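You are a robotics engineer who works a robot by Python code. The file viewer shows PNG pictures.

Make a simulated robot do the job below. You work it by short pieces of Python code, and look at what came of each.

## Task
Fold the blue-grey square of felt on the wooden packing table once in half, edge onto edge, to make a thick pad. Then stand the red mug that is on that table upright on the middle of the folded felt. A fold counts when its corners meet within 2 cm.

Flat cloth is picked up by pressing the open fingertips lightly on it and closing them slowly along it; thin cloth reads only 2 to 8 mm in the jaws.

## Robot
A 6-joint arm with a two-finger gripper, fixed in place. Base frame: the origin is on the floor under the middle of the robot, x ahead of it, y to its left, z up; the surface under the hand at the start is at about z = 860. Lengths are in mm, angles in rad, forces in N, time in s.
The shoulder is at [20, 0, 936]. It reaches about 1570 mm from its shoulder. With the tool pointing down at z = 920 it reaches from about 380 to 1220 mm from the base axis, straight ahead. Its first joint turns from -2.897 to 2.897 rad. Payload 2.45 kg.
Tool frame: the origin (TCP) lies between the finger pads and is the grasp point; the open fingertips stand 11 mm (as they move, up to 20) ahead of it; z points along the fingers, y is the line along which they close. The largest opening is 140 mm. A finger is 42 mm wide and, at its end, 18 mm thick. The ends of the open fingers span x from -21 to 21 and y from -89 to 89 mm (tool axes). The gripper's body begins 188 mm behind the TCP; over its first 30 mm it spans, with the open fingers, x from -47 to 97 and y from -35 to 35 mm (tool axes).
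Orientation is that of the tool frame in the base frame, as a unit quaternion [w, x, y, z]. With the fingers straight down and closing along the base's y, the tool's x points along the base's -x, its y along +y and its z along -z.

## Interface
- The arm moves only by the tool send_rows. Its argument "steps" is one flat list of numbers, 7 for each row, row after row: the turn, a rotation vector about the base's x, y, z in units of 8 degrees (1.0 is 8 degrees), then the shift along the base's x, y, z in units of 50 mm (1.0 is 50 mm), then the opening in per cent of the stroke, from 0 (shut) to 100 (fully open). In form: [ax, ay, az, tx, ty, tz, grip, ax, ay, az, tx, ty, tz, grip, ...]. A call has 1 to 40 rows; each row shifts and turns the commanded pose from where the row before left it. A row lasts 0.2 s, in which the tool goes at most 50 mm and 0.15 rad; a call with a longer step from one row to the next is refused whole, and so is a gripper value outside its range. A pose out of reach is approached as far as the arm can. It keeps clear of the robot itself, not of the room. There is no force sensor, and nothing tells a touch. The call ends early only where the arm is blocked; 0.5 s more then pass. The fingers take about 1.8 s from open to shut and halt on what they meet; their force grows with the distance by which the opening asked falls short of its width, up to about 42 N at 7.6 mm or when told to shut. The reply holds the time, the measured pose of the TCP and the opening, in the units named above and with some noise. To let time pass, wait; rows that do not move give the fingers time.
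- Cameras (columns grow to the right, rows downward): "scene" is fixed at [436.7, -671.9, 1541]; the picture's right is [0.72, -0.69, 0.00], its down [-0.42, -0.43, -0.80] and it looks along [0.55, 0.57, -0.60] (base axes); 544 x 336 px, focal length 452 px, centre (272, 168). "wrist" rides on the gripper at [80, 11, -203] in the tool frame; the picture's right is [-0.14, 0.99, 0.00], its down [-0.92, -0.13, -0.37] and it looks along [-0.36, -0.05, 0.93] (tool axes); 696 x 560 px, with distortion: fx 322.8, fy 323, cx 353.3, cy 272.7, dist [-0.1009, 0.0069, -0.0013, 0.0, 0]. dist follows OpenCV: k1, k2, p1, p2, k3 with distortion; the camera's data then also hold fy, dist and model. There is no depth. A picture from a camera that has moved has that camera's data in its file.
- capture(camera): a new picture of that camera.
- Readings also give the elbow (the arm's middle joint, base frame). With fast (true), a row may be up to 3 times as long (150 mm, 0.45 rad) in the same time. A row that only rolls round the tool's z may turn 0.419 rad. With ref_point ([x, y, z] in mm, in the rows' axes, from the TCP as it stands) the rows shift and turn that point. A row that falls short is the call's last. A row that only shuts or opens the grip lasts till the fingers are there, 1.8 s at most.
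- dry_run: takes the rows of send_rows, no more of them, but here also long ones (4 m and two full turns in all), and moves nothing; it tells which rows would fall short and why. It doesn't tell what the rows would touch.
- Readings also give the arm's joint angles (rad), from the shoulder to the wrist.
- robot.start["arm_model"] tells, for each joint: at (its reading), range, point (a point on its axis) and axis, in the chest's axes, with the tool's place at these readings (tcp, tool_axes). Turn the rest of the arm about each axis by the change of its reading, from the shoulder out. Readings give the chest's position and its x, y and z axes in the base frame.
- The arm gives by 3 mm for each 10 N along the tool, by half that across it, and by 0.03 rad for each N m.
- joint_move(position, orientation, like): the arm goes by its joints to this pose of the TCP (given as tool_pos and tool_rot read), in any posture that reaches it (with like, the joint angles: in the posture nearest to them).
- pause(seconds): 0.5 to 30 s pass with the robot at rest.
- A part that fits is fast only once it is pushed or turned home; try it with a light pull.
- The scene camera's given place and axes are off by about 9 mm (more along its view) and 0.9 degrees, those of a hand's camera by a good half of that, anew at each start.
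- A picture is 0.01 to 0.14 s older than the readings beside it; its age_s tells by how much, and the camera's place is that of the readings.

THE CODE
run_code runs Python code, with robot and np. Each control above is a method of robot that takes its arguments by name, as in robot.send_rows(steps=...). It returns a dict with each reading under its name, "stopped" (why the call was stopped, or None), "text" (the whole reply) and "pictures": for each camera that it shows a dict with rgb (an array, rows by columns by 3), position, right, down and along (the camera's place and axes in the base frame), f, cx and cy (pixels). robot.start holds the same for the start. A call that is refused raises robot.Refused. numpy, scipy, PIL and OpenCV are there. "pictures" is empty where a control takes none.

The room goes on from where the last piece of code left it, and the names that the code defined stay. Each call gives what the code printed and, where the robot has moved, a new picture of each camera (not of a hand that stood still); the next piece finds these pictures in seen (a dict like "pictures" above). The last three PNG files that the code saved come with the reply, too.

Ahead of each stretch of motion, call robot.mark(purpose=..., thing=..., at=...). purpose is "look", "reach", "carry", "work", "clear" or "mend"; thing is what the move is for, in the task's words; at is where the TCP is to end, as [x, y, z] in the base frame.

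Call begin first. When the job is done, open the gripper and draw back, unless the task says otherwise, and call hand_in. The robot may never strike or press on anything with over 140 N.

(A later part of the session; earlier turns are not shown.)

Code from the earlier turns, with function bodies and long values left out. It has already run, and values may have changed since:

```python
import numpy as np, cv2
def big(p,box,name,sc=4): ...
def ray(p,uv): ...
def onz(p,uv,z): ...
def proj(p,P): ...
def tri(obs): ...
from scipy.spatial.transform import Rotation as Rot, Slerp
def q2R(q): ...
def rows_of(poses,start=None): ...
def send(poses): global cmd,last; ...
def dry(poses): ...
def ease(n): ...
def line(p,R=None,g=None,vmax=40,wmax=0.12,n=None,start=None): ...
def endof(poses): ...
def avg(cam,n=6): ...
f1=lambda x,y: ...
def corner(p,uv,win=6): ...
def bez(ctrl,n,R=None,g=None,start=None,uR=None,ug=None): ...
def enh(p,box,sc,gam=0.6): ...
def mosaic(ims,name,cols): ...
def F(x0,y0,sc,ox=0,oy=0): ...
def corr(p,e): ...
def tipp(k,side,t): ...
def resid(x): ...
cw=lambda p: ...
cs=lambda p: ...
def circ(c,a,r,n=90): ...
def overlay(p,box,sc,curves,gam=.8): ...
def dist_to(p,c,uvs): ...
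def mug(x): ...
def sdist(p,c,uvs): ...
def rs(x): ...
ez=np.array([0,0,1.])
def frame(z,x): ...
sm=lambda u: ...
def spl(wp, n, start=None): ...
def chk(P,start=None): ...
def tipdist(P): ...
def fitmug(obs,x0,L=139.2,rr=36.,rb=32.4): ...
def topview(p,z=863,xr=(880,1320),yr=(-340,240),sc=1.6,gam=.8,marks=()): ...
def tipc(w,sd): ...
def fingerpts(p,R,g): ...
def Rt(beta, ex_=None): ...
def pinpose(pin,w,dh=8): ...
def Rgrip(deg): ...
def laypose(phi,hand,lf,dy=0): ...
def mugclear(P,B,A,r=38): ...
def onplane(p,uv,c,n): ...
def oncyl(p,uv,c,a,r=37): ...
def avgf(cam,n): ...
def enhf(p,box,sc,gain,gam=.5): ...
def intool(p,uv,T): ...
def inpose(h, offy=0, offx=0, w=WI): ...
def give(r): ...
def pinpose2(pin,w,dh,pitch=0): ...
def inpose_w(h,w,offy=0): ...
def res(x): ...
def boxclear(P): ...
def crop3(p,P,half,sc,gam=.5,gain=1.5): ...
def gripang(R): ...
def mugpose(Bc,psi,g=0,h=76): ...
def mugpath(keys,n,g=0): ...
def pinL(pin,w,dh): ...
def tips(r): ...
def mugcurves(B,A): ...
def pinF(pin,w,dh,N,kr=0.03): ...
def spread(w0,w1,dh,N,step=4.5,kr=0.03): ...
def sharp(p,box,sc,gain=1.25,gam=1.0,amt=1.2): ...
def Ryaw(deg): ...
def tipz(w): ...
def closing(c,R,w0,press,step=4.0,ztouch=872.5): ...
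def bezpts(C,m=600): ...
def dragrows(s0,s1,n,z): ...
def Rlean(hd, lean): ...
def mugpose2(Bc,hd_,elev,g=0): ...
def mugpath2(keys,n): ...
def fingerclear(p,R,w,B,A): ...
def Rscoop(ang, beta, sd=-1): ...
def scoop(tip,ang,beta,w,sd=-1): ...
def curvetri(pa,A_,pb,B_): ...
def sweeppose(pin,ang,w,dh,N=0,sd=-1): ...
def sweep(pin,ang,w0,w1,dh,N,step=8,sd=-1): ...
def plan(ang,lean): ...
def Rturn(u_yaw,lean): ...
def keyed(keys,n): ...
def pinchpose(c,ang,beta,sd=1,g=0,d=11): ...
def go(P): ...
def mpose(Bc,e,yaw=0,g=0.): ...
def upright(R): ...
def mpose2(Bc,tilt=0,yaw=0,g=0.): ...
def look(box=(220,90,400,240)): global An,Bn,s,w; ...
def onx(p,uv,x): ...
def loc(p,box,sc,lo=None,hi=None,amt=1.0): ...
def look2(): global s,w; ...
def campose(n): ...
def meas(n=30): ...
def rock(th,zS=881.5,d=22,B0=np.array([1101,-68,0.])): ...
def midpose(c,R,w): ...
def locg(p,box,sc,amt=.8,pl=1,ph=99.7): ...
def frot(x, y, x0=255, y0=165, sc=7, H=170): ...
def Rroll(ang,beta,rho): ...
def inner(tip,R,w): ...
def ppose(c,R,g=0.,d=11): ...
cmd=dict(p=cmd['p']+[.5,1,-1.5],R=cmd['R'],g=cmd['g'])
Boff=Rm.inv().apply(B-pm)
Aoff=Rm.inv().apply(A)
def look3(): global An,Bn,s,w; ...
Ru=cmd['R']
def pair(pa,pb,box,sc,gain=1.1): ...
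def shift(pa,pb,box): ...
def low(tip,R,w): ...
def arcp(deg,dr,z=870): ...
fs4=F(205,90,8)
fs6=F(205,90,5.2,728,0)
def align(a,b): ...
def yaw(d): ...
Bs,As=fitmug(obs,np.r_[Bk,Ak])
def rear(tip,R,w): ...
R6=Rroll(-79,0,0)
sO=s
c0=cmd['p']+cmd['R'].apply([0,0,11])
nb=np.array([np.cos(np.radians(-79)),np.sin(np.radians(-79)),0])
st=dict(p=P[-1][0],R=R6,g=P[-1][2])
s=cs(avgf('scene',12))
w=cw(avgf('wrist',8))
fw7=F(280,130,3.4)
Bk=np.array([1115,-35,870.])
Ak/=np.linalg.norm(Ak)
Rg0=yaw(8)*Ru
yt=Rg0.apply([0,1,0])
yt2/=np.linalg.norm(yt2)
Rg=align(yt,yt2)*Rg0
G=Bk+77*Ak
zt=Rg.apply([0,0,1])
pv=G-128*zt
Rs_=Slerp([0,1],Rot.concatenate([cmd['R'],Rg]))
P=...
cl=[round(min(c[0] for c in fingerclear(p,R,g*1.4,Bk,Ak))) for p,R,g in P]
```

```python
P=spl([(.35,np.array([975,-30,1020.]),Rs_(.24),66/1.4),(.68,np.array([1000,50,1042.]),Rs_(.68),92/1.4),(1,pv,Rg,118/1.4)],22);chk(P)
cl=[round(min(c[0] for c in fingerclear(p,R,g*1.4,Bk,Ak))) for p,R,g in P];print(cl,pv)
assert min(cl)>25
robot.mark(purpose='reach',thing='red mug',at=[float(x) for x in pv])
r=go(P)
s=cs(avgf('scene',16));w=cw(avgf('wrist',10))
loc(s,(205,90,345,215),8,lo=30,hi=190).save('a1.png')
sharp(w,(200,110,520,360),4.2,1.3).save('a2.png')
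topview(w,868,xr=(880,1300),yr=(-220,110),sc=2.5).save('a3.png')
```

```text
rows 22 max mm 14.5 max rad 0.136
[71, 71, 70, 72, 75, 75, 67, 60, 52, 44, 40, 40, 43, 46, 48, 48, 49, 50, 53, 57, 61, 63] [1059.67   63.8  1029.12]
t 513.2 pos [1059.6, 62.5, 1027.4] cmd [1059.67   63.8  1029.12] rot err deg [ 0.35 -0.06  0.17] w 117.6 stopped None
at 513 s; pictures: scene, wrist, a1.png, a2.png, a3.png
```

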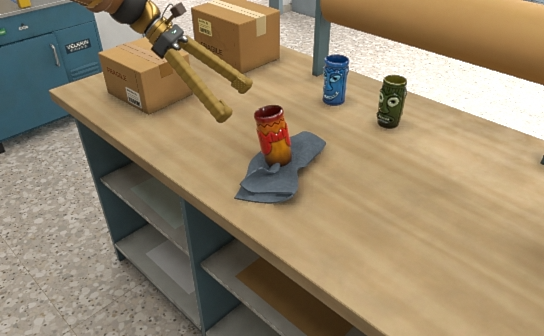

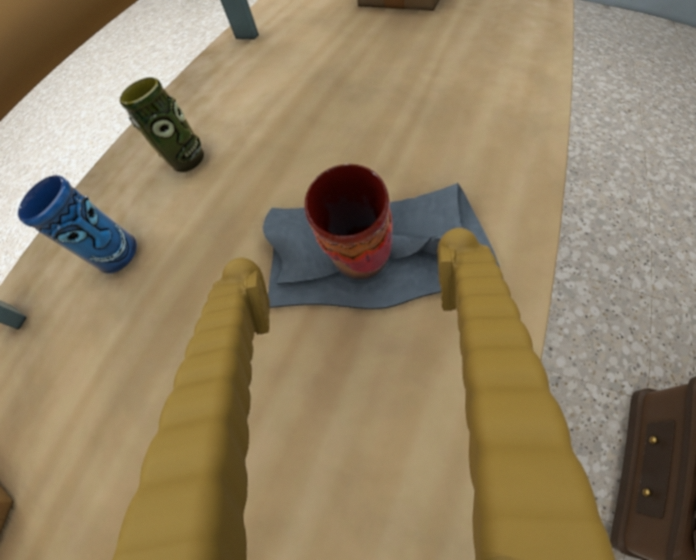

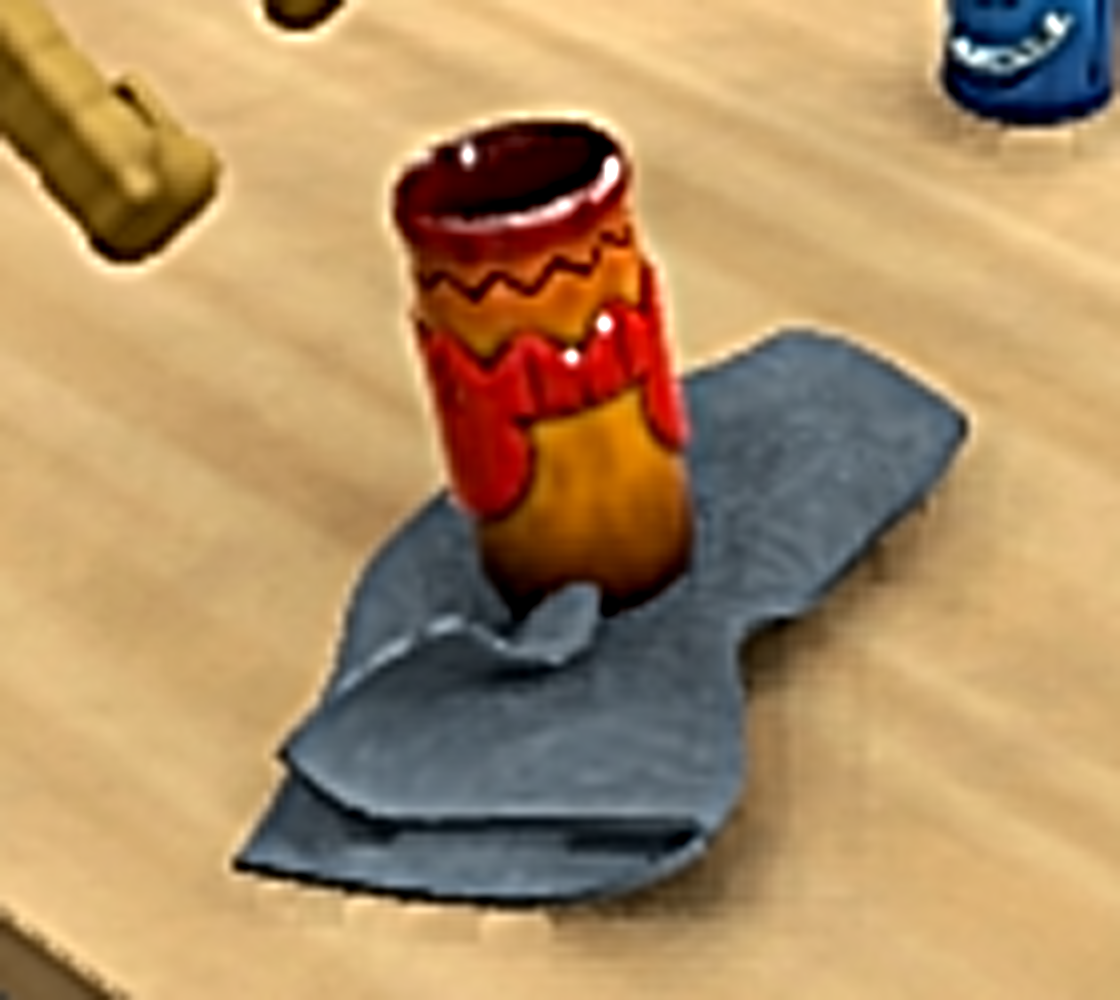

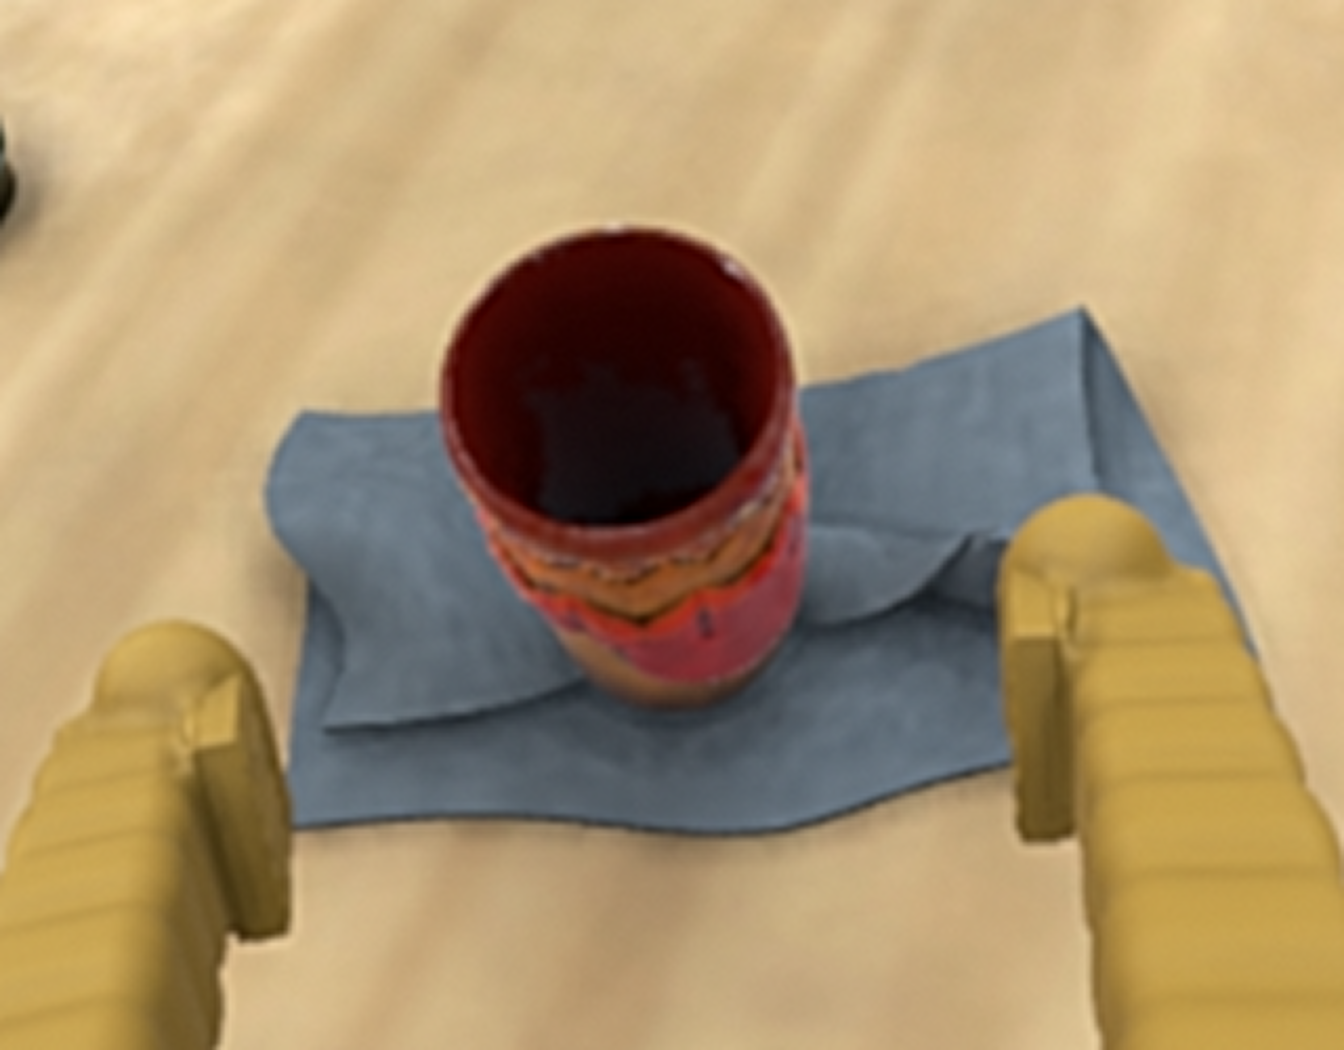

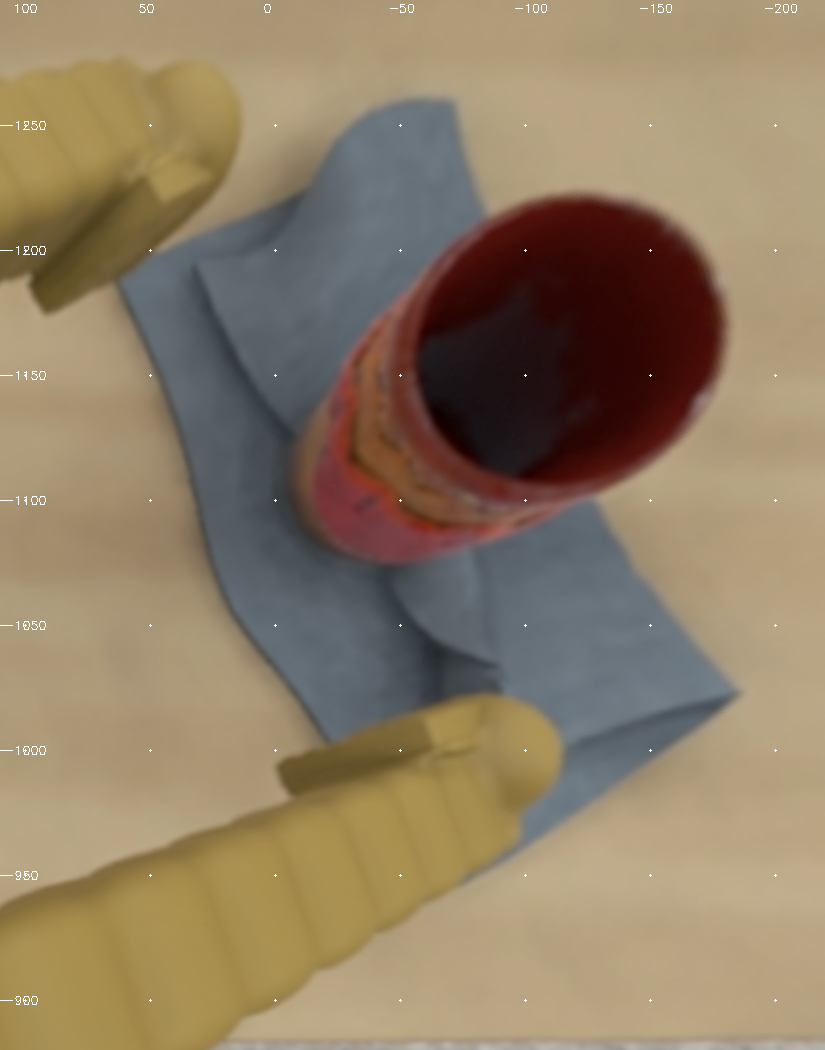

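```python
sQ=s;wQ=w
g1=F(200,110,4.2)
obs=[(w,'rim',[g1(441,405),g1(455,345),g1(495,280),g1(560,237),g1(630,226),g1(700,240),g1(760,290),g1(792,365),g1(458,465)],1),
     (w,'base',[g1(592,683),g1(630,704),g1(680,712),g1(730,700)],.7),
     (s,'rim',[fs4(392,205),fs4(412,165),fs4(460,135),fs4(520,120),fs4(585,120),fs4(620,138),fs4(632,165)],1),
     (s,'base',[fs4(490,580),fs4(512,611),fs4(610,613),fs4(650,600),fs4(680,575)],.7)]
Bs,As=fitmug(obs,np.r_[Bk,Ak]);print('lean',np.degrees(np.arccos(As[2])))
overlay(w,(280,150,410,295),7,mugcurves(Bs,As)).save('a1.png')
overlay(s,(246,92,302,172),12,mugcurves(Bs,As)).save('a2.png')
print('FL',onz(w,g1(323,729),877),'FR',onz(w,g1(288,829),865.5))
```

```text
base [1110.64  -37.14  869.1 ] axis [-0.098, 0.163, 0.982] elev 79.0 rin 31.5 [ 0.   -0.57 -1.69 -0.75  0.1  -0.05  0.01 -1.09 -0.71 -0.35 -0.2  -0.58
 -0.18  0.71 -1.13  0.16  0.89  1.14  1.58  1.56  1.48 -0.24 -0.72 -0.77
 -0.35 -0.08  0.  ]
lean 10.970408859993814
FL [1189.48   35.19  877.  ] FR [1190.72   63.77  865.5 ]
at 513 s; pictures: a1.png, a2.png
```

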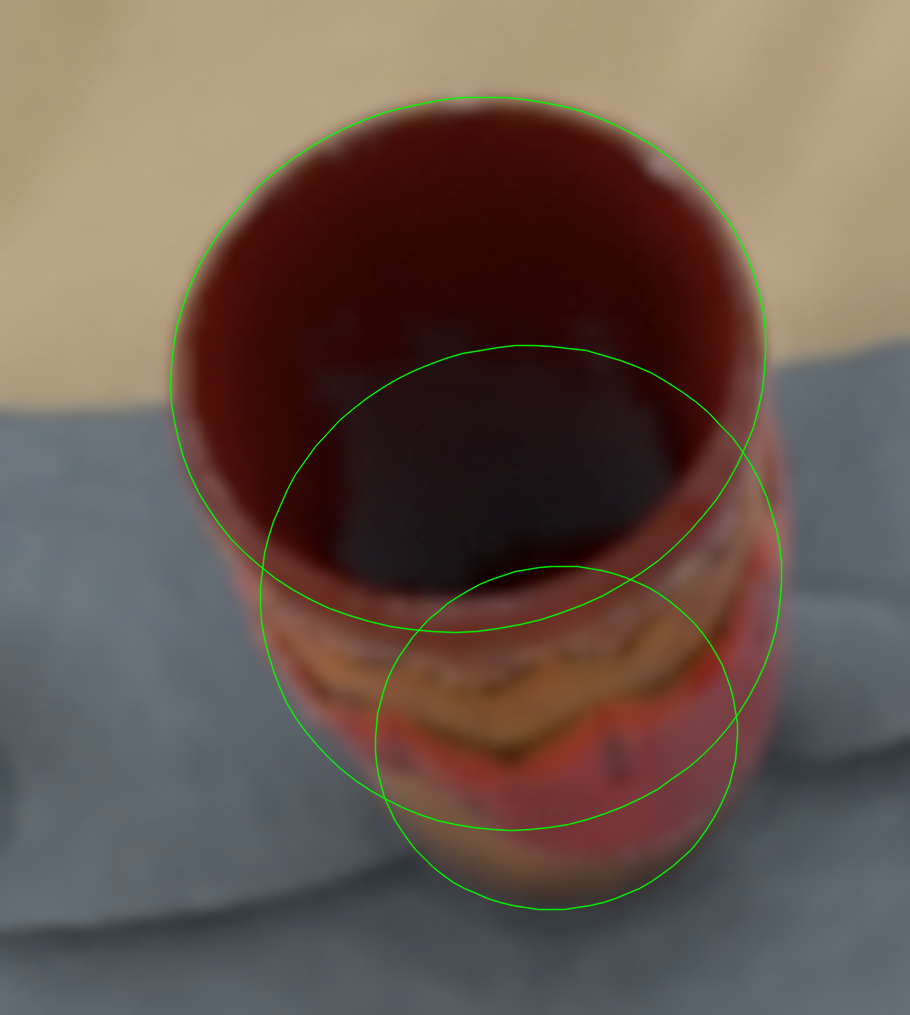

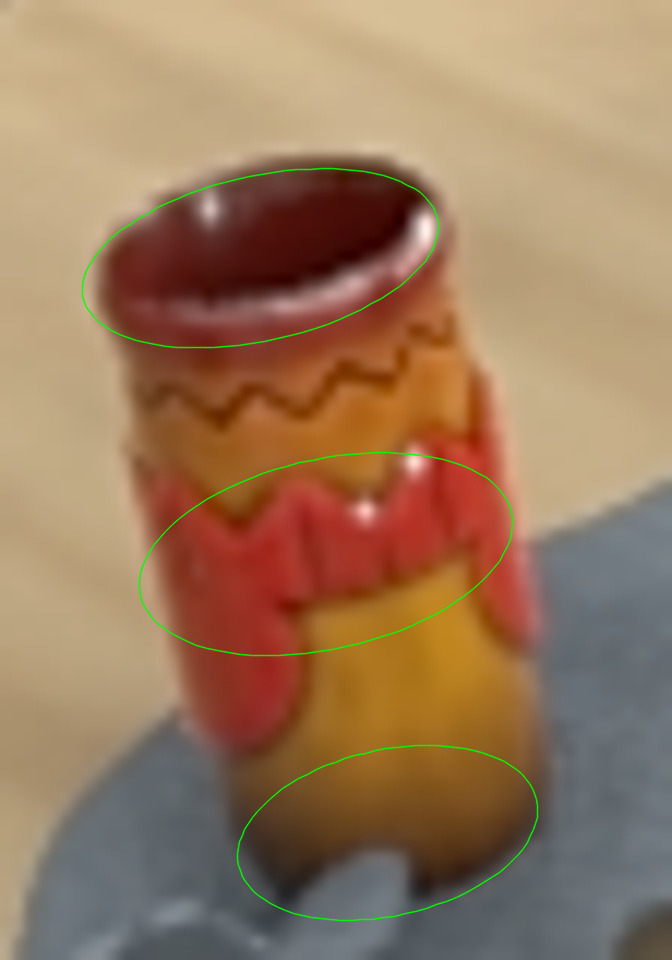

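```python
Rg=align(ez,As)*yaw(10)*Ru
G=Bs+77*As;zt=Rg.apply([0,0,1]);print(G,zt)
P=spl([(.45,G-70*zt,Rg,114/1.4),(1,G+[0,1,1],Rg,104/1.4)],12)
print([fingerclear(p,R,g*1.4,Bs,As) for p,R,g in P[3:]])
print('closed',fingerclear(G,Rg,75,Bs,As),'last grip offsets',Boff,Aoff,'planned',Rg.inv().apply(Bs-G),Rg.inv().apply(As))
chk(P)
robot.mark(purpose='reach',thing='red mug',at=[float(x) for x in G])
r=go(P)
s=cs(avgf('scene',8));w=cw(avgf('wrist',6))
overlay(w,(220,130,480,420),4,mugcurves(Bs,As)).save('a1.png')
print(np.array(r['tool_pos'])-G)
```

```text
[1103.1   -24.57  944.69] [ 0.42 -0.76 -0.5 ]
[[(np.float64(39.4), 144), (np.float64(37.6), 143)], [(np.float64(34.5), 132), (np.float64(34.0), 132)], [(np.float64(30.2), 123), (np.float64(30.8), 123)], [(np.float64(25.4), 114), (np.float64(26.4), 114)], [(np.float64(19.4), 105), (np.float64(20.3), 105)], [(np.float64(15.2), 100), (np.float64(15.6), 100)], [(np.float64(12.2), 102), (np.float64(12.0), 102)], [(np.float64(10.1), 100), (np.float64(9.4), 100)], [(np.float64(9.4), 102), (np.float64(8.5), 102)]]
closed [(np.float64(-3.9), 99), (np.float64(-3.9), 99)] last grip offsets [-60.02   0.07  51.44] [ 0.75 -0.01 -0.66] planned [-58.11   0.    50.52] [ 0.75  0.   -0.66]
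rows 12 max mm 15.3 max rad 0.053
t 517.0 pos [1101.7, -24.4, 943.2] cmd [1103.1   -23.57  945.69] rot err deg [0.18 0.   0.3 ] w 104.4 stopped None
[-1.4   0.17 -1.49]
at 517 s; pictures: scene, wrist, a1.png
```

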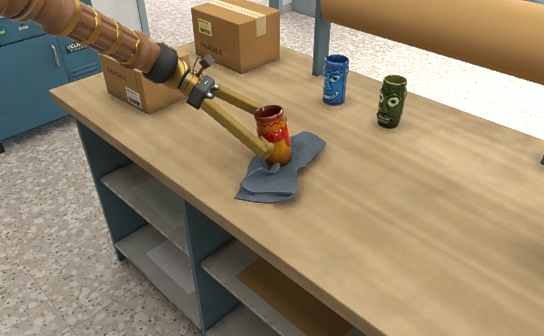

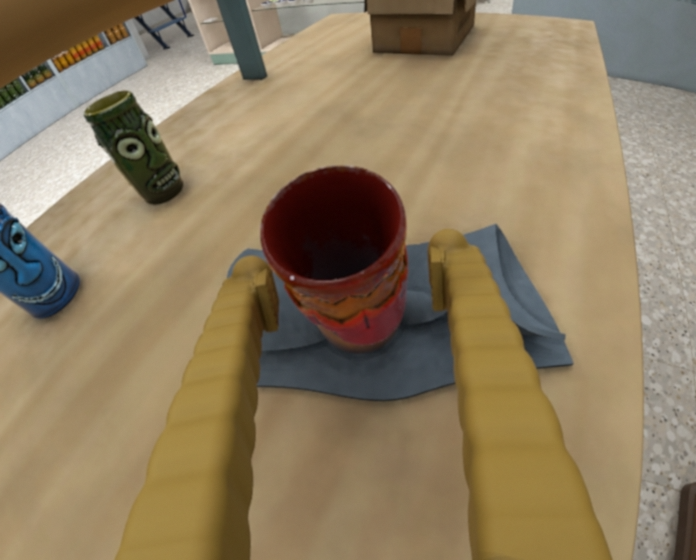

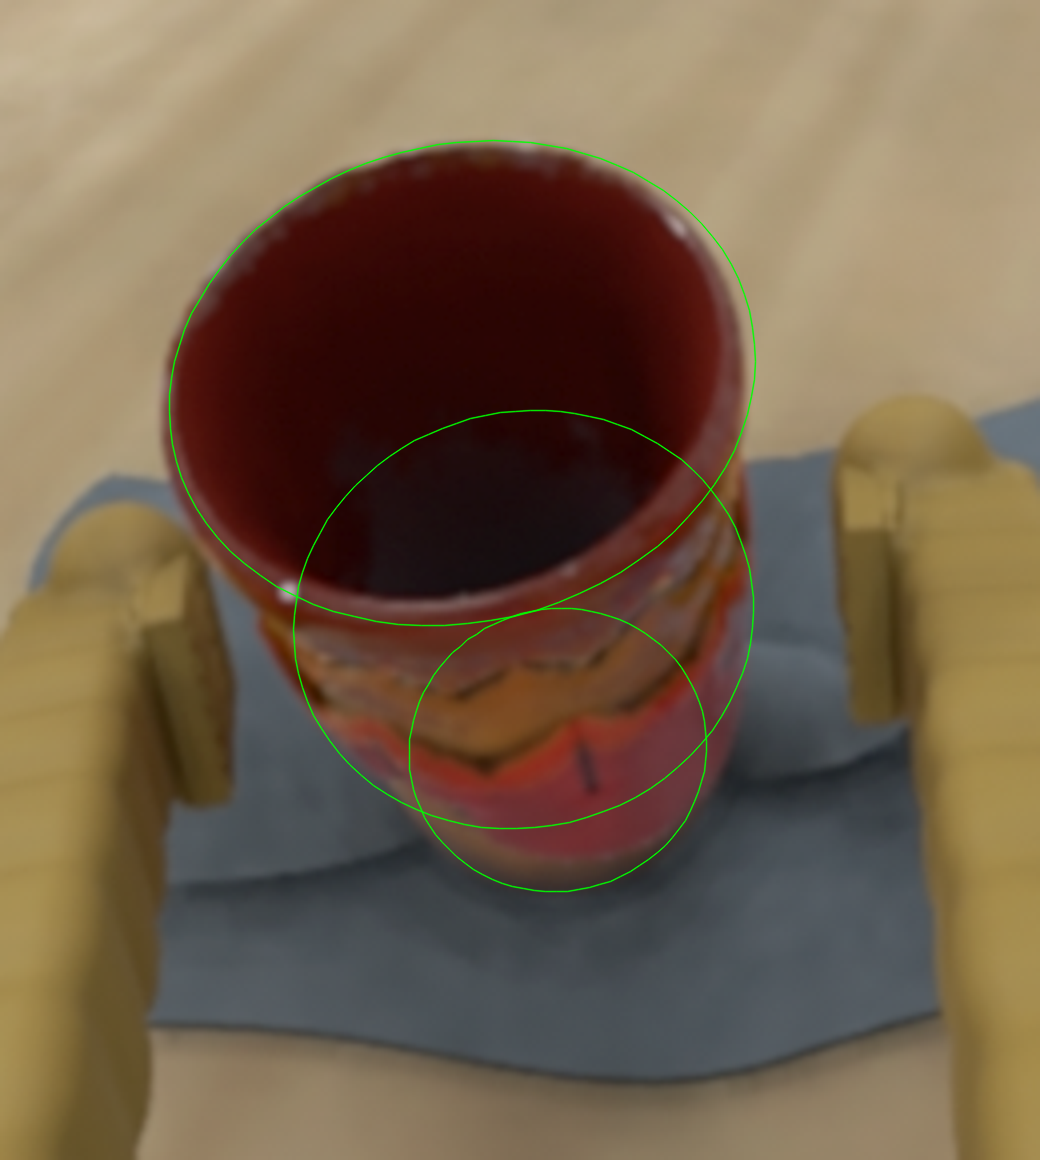

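```python
pg=cmd['p']+[2,1,.5]
P=[(pg,Rg,g_) for g_ in (66,58,50,0)]
r=go(P)
s=cs(avgf('scene',12));w=cw(avgf('wrist',8))
overlay(w,(220,130,480,420),4,mugcurves(Bs,As)).save('a1.png')
sharp(w,(150,180,600,430),3,1.5).save('a2.png')
overlay(s,(225,92,335,210),8,mugcurves(Bs,As)).save('a3.png')
```

```text
t 518.7 pos [1103.8, -23.4, 943.9] cmd [1105.1   -22.57  946.19] rot err deg [0.13 0.03 0.39] w 76.2 stopped None
at 519 s; pictures: scene, wrist, a1.png, a2.png, a3.png
```

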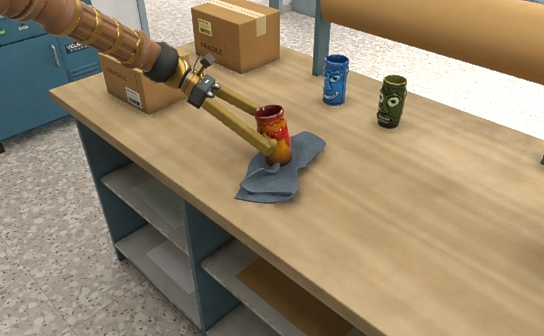

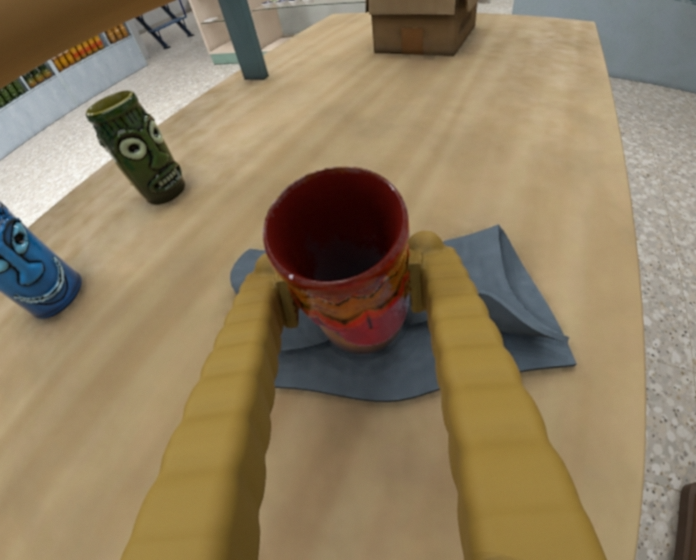

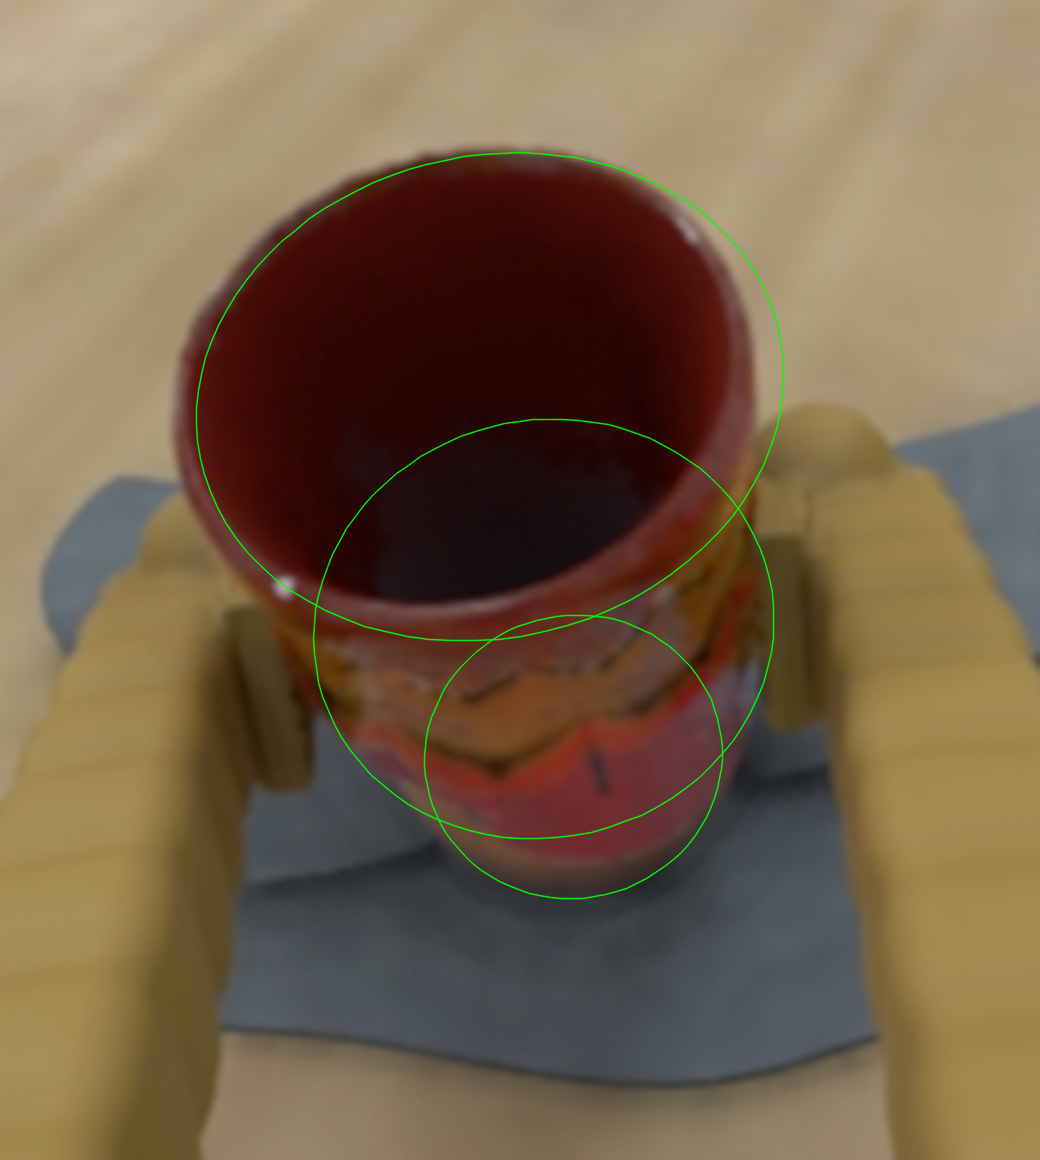

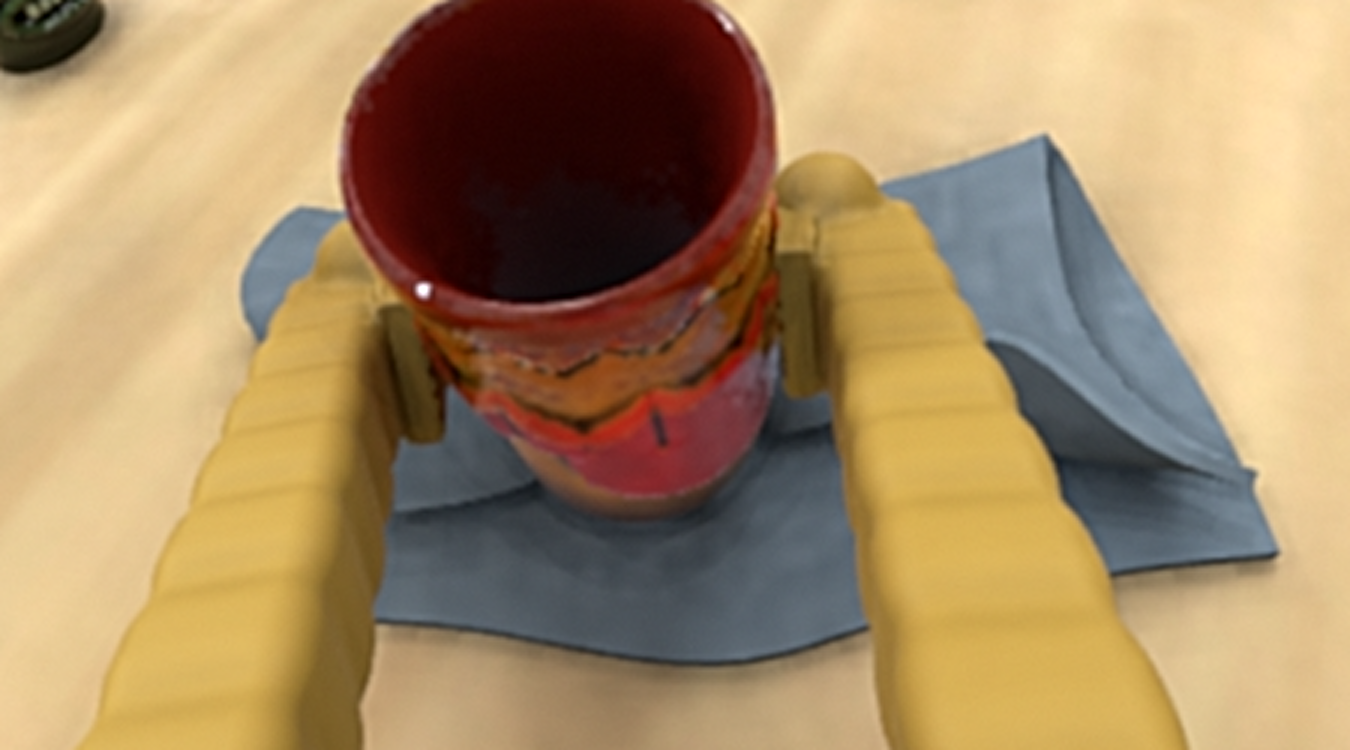

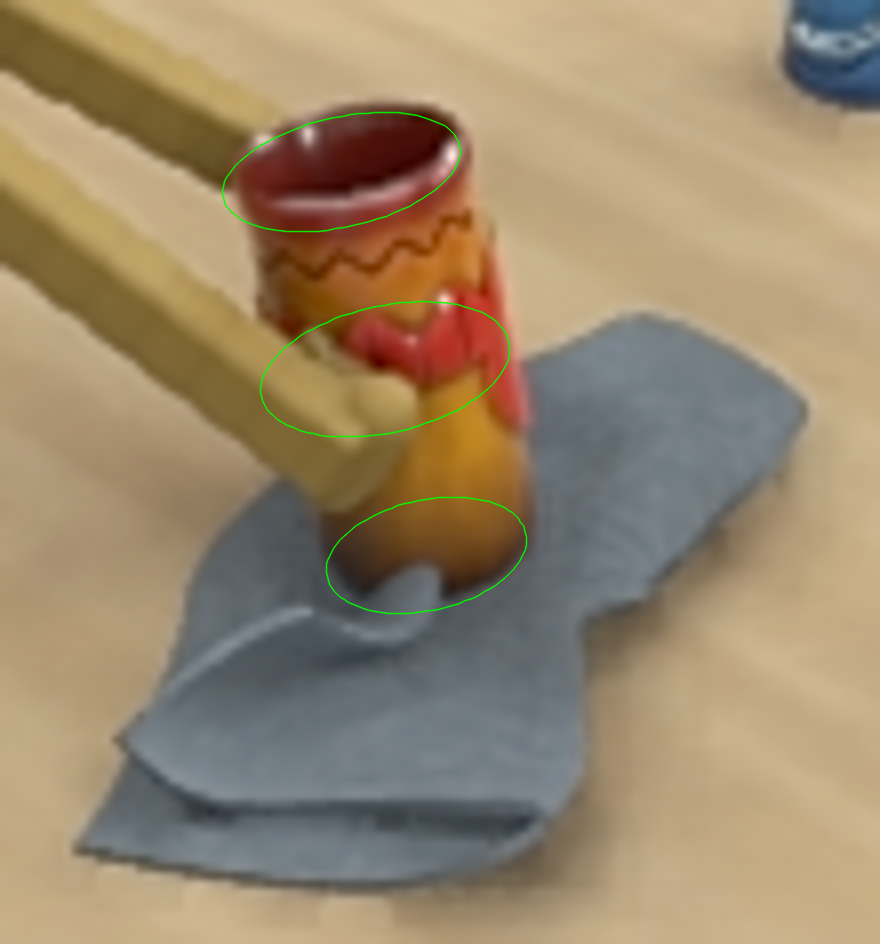

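```python
sR=s;wR=w
g1=F(220,130,4);g2=F(225,92,8)
obs=[(w,'rim',[g1(174,420),g1(190,320),g1(260,225),g1(370,163),g1(490,147),g1(600,163),g1(690,215),g1(745,310),g1(195,515)],1),
     (w,'base',[g1(450,850),g1(500,885),g1(570,895),g1(640,880)],.6),
     (s,'rim',[g2(232,180),g2(258,140),g2(310,113),g2(380,100),g2(440,107),g2(468,135)],.5),
     (s,'base',[g2(335,570),g2(365,595),g2(450,596),g2(495,580),g2(525,552)],.5)]
Bs,As=fitmug(obs,np.r_[Bs,As]);print('lean',np.degrees(np.arccos(As[2])))
Rm=q2R(last['tool_rot']);Boff=Rm.inv().apply(Bs-np.array(last['tool_pos']));Aoff=Rm.inv().apply(As);print(Boff,Aoff)
perr=np.array(last['tool_pos'])-cmd['p'];Rerr=Rm*cmd['R'].inv()
Rup=align(As,ez)*cmd['R']
def mugpose(B,yawd,tilt=(0,0)):
    A=np.array([tilt[0],tilt[1],0.]);A=np.r_[np.sin(np.radians(A[:2])),0];A[2]=np.sqrt(1-A@A)
    R=align(ez,A)*yaw(yawd)*Rup
    return (np.array(B,float)-(Rerr*R).apply(Boff)-perr,R,0.)
def mugline(B0,y0,t0,B1,y1,t1,n,hump=0):
    return [mugpose(np.array(B0)*(1-u)+np.array(B1)*u+[0,0,hump*np.sin(np.pi*u)],y0+(y1-y0)*u,np.array(t0)*(1-u)+np.array(t1)*u) for u in ease(n)]
t0=np.degrees(np.arcsin(As[:2]));print(mugpose(Bs,0,t0)[0],cmd['p'])
B1=np.array([1109,-37,872.]);P=mugline(Bs,0,t0,B1,-15,(0,0),10,1);chk(P)
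robot.mark(purpose='carry',thing='red mug',at=[float(x) for x in P[-1][0]])
r=go(P);MS=(B1,-15,(0,0))
def mugnow():
    Rm=q2R(last['tool_rot']);B=np.array(last['tool_pos'])+Rm.apply(Boff);A=Rm.apply(Aoff);print('mug',B.round(1),np.degrees(np.arcsin(A[:2])).round(1),'w',last['width']);return B,A
Bn,An=mugnow()
s=cs(avgf('scene',12));w=cw(avgf('wrist',8))
pair(sR,s,(215,90,345,215),5.5,1.35).save('a1.png')
sharp(w,(150,160,620,430),3,1.5).save('a2.png')
```

```text
base [1112.56  -36.25  869.89] axis [-0.084, 0.159, 0.984] elev 79.6 rin 31.5 [ 0.   -1.43 -0.04  0.87  0.64 -0.73 -0.3   0.16 -0.27  0.58 -0.04 -0.05
 -0.26  0.69 -0.06  0.18  0.31  0.34  0.35  0.06 -0.36 -0.38 -0.27 -0.08
  0.03  0.  ]
lean 10.37472084978398
[-56.21  -0.79  50.59] [ 0.76 -0.01 -0.65]
[1105.1   -22.57  946.19] [1105.1   -22.57  946.19]
rows 10 max mm 2.1 max rad 0.049
t 521.1 pos [1107.5, -37.1, 948.1] cmd [1108.31  -34.71  949.88] rot err deg [-0.01 -0.14  0.06] w 76.2 stopped None
mug [1109.7  -38.8  872.5] [-0.1  0.2] w 76.2
at 521 s; pictures: scene, wrist, a1.png, a2.png
```

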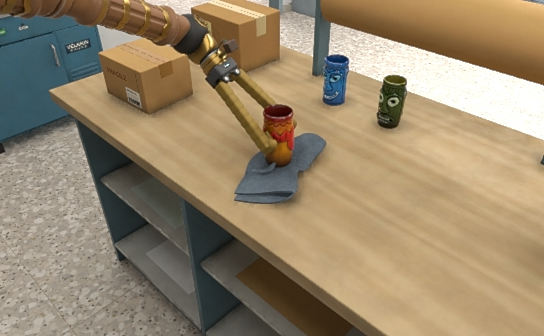

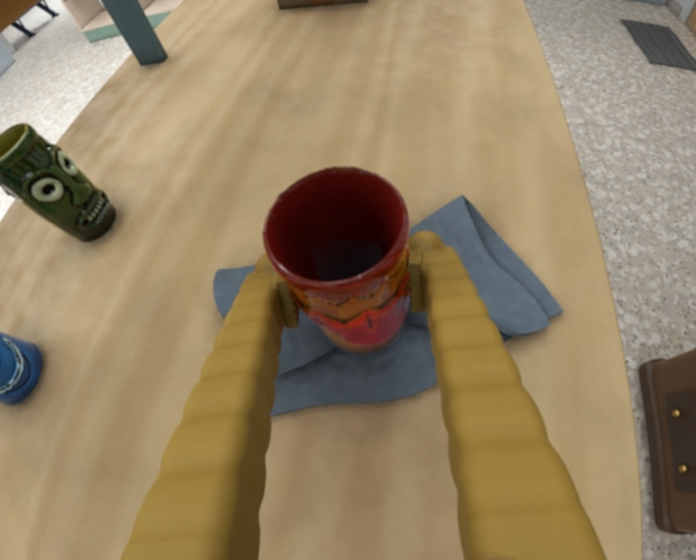

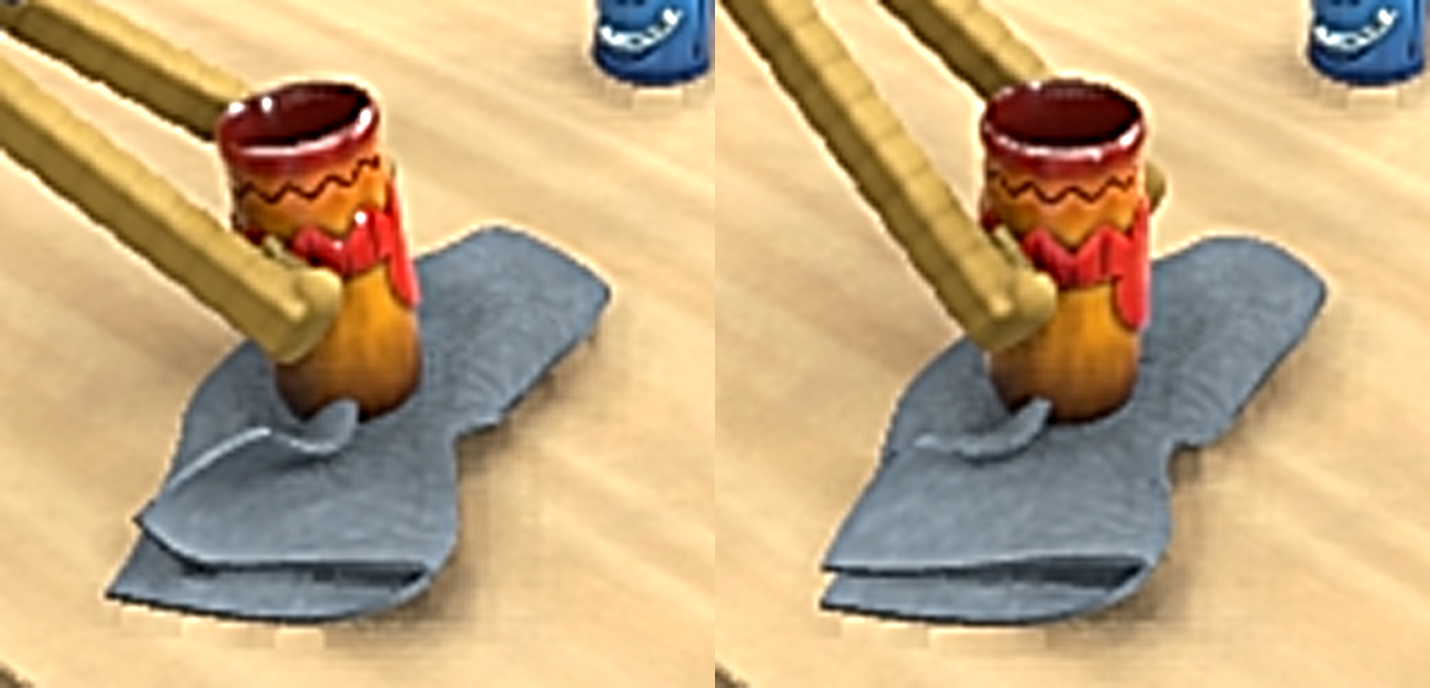

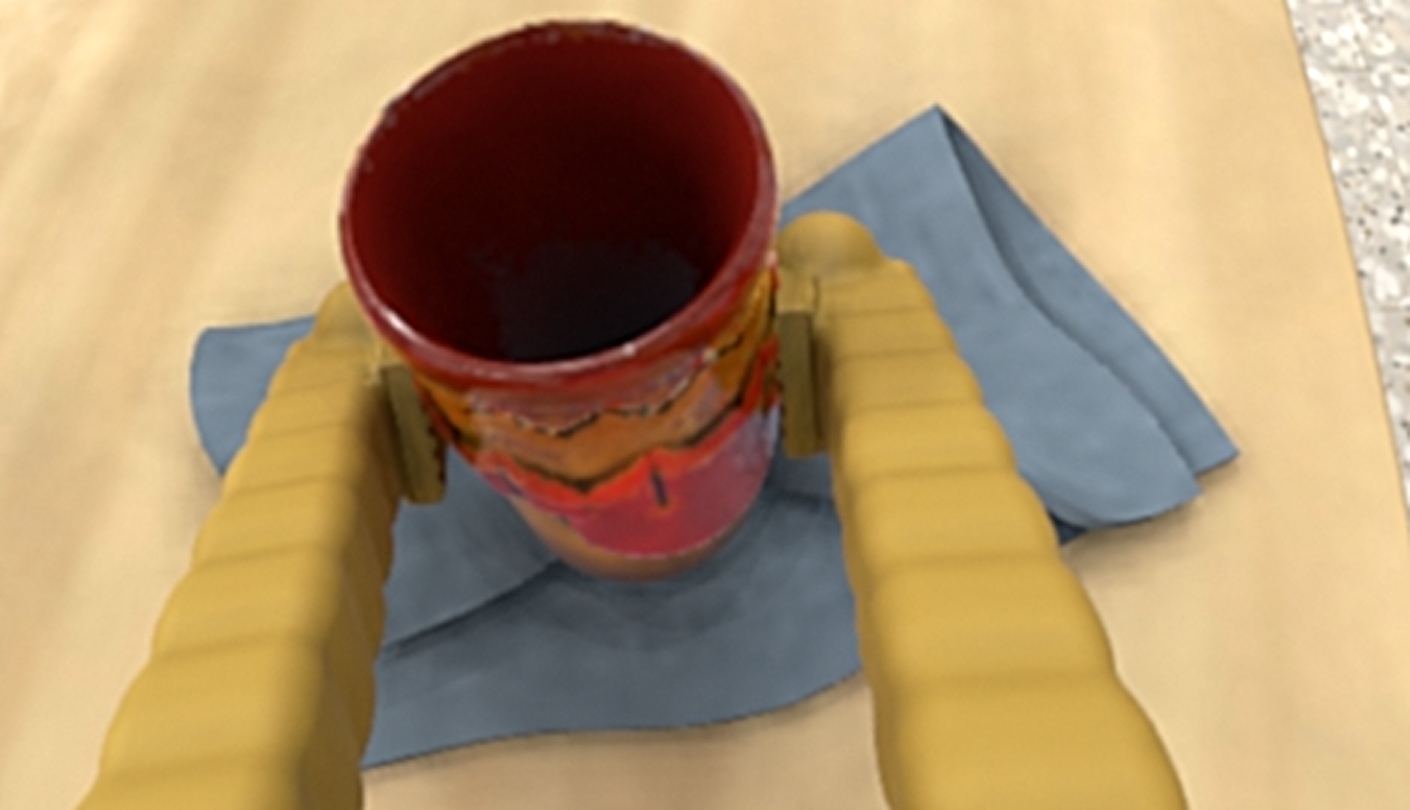

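```python
sS=s;wS=w
sharp(w,(500,280,580,350),14,1.5).save('a1.png')
sharp(s,(228,180,258,208),30,1.3,amt=.8).save('a2.png')
topview(w,868,xr=(880,1300),yr=(-220,110),sc=2.5).save('a3.png')
fa=F(150,160,3);fb=F(215,90,5.5,715,0)
NL=tri([(s,fb(820,568)),(w,fa(1201,492))]);NR=tri([(s,fb(819,605)),(w,fa(1239,454))]);print(NL,NR,NL[0]-NR[0],np.linalg.norm(NL[0]-NR[0]))
```

```text
(array([948.32, -49.95, 867.94]), [np.float64(0.30109816953092383), np.float64(0.3010981695308171)]) (array([934.5 , -64.18, 864.42]), [np.float64(0.5487560751555486), np.float64(0.5487560751555289)]) [13.81 14.23  3.51] 20.144722499194277
at 521 s; pictures: a1.png, a2.png, a3.png
```

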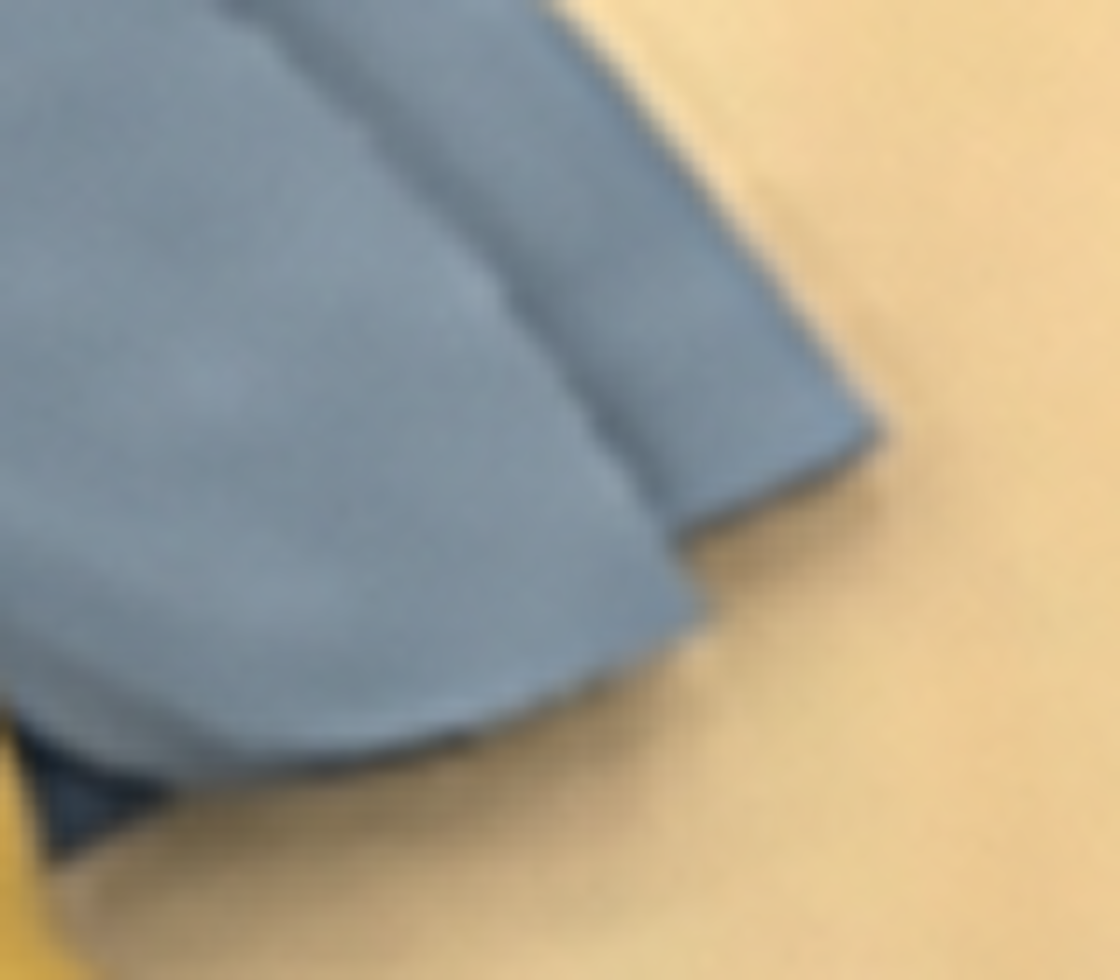

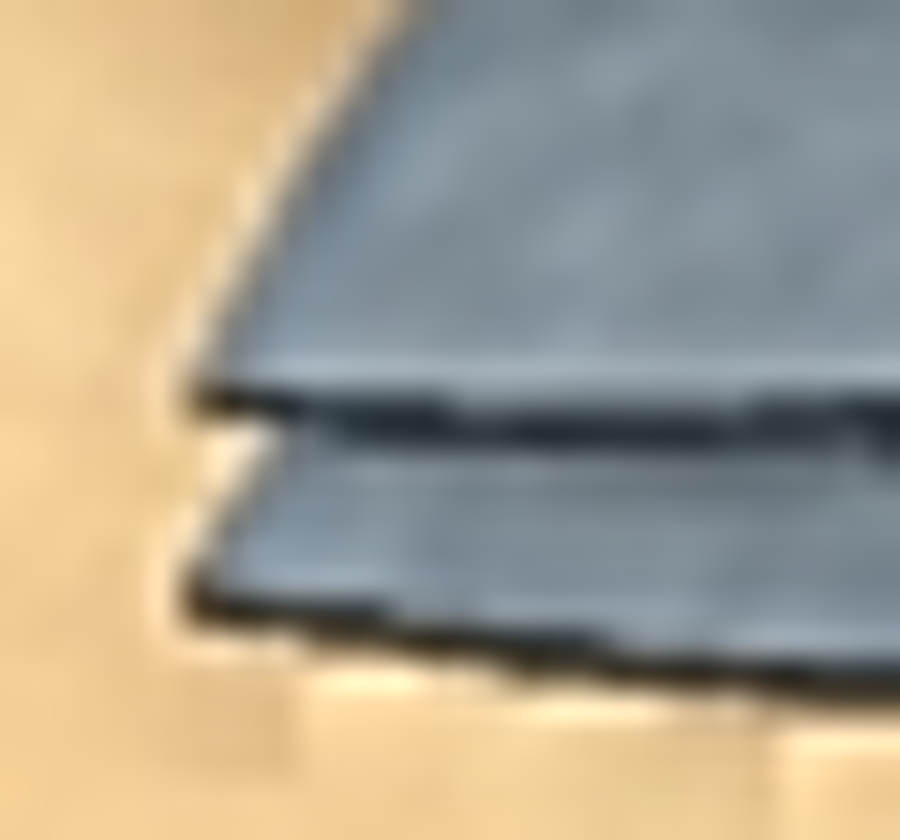

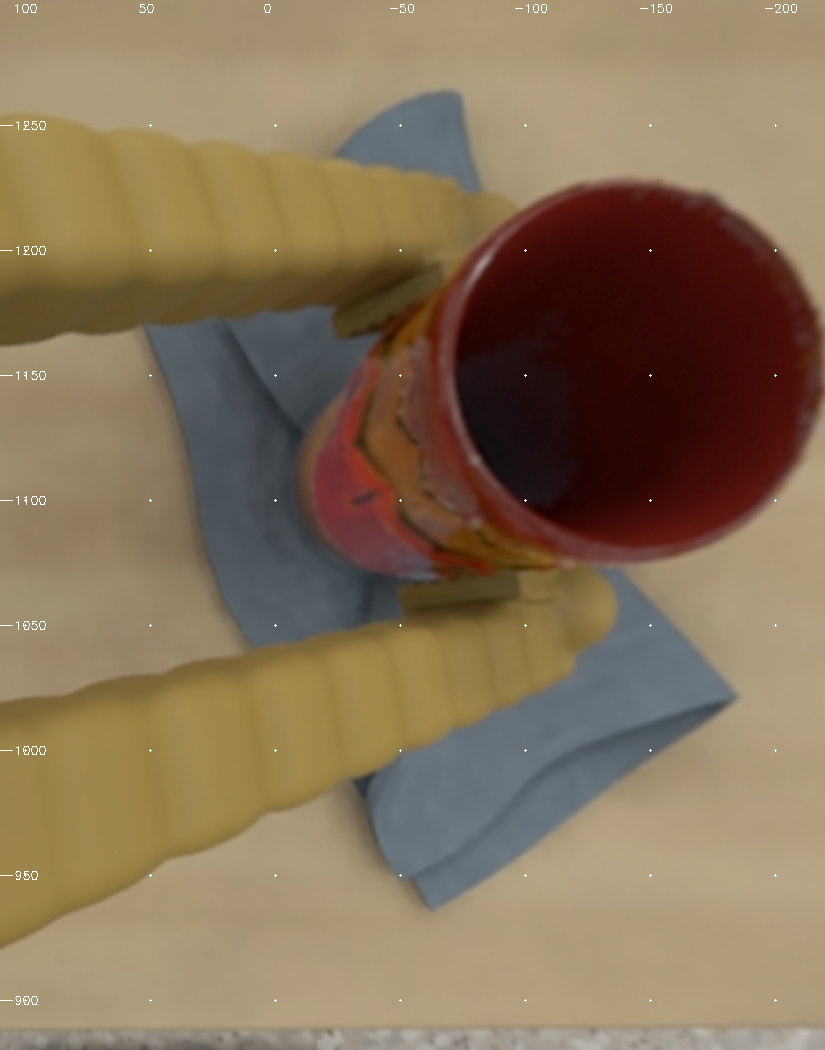

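```python
B2=np.array([1108,-38,868.8]);t2=(0.5,-1.8)
P=mugline(*MS,B2,-17,t2,5);chk(P)
robot.mark(purpose='carry',thing='red mug',at=[float(x) for x in P[-1][0]])
r=go(P);MS=(B2,-17,t2);Bn,An=mugnow();print('give',np.array(r['tool_pos'])-cmd['p'])
s1=cs(avgf('scene',8));w1=cw(avgf('wrist',4))
robot.mark(purpose='clear',thing='red mug',at=[float(x) for x in cmd['p']])
r=go([(cmd['p'],cmd['R'],75/1.4),(cmd['p'],cmd['R'],78.3/1.4),(cmd['p'],cmd['R'],81.6/1.4)])
s=cs(avgf('scene',12));w=cw(avgf('wrist',8))
print('rim',shift(s1,s,(270,104,298,122)),'low',shift(s1,s,(280,148,296,168)))
pair(s1,s,(245,90,315,180),9,1.25).save('a1.png')
pair(w1,w,(230,140,460,400),3,1.3).save('a2.png')
```

```text
rows 5 max mm 1.4 max rad 0.015
t 522.5 pos [1107.9, -40.7, 945.5] cmd [1108.05  -38.01  946.7 ] rot err deg [-0.03 -0.26  0.35] w 76.2 stopped None
mug [1109.5  -40.1  869.9] [ 0.3 -1.6] w 76.2
give [-0.15 -2.69 -1.2 ]
t 523.4 pos [1105.8, -40.5, 944.6] cmd [1108.05  -38.01  946.7 ] rot err deg [-0.1  -0.28  0.53] w 82.1 stopped None
rim (array([-9.6 , -2.65], dtype=float32), 0.9096133612502483) low (array([-1.36, -0.23], dtype=float32), 0.876403234190604)
at 524 s; pictures: scene, wrist, a1.png, a2.png
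```

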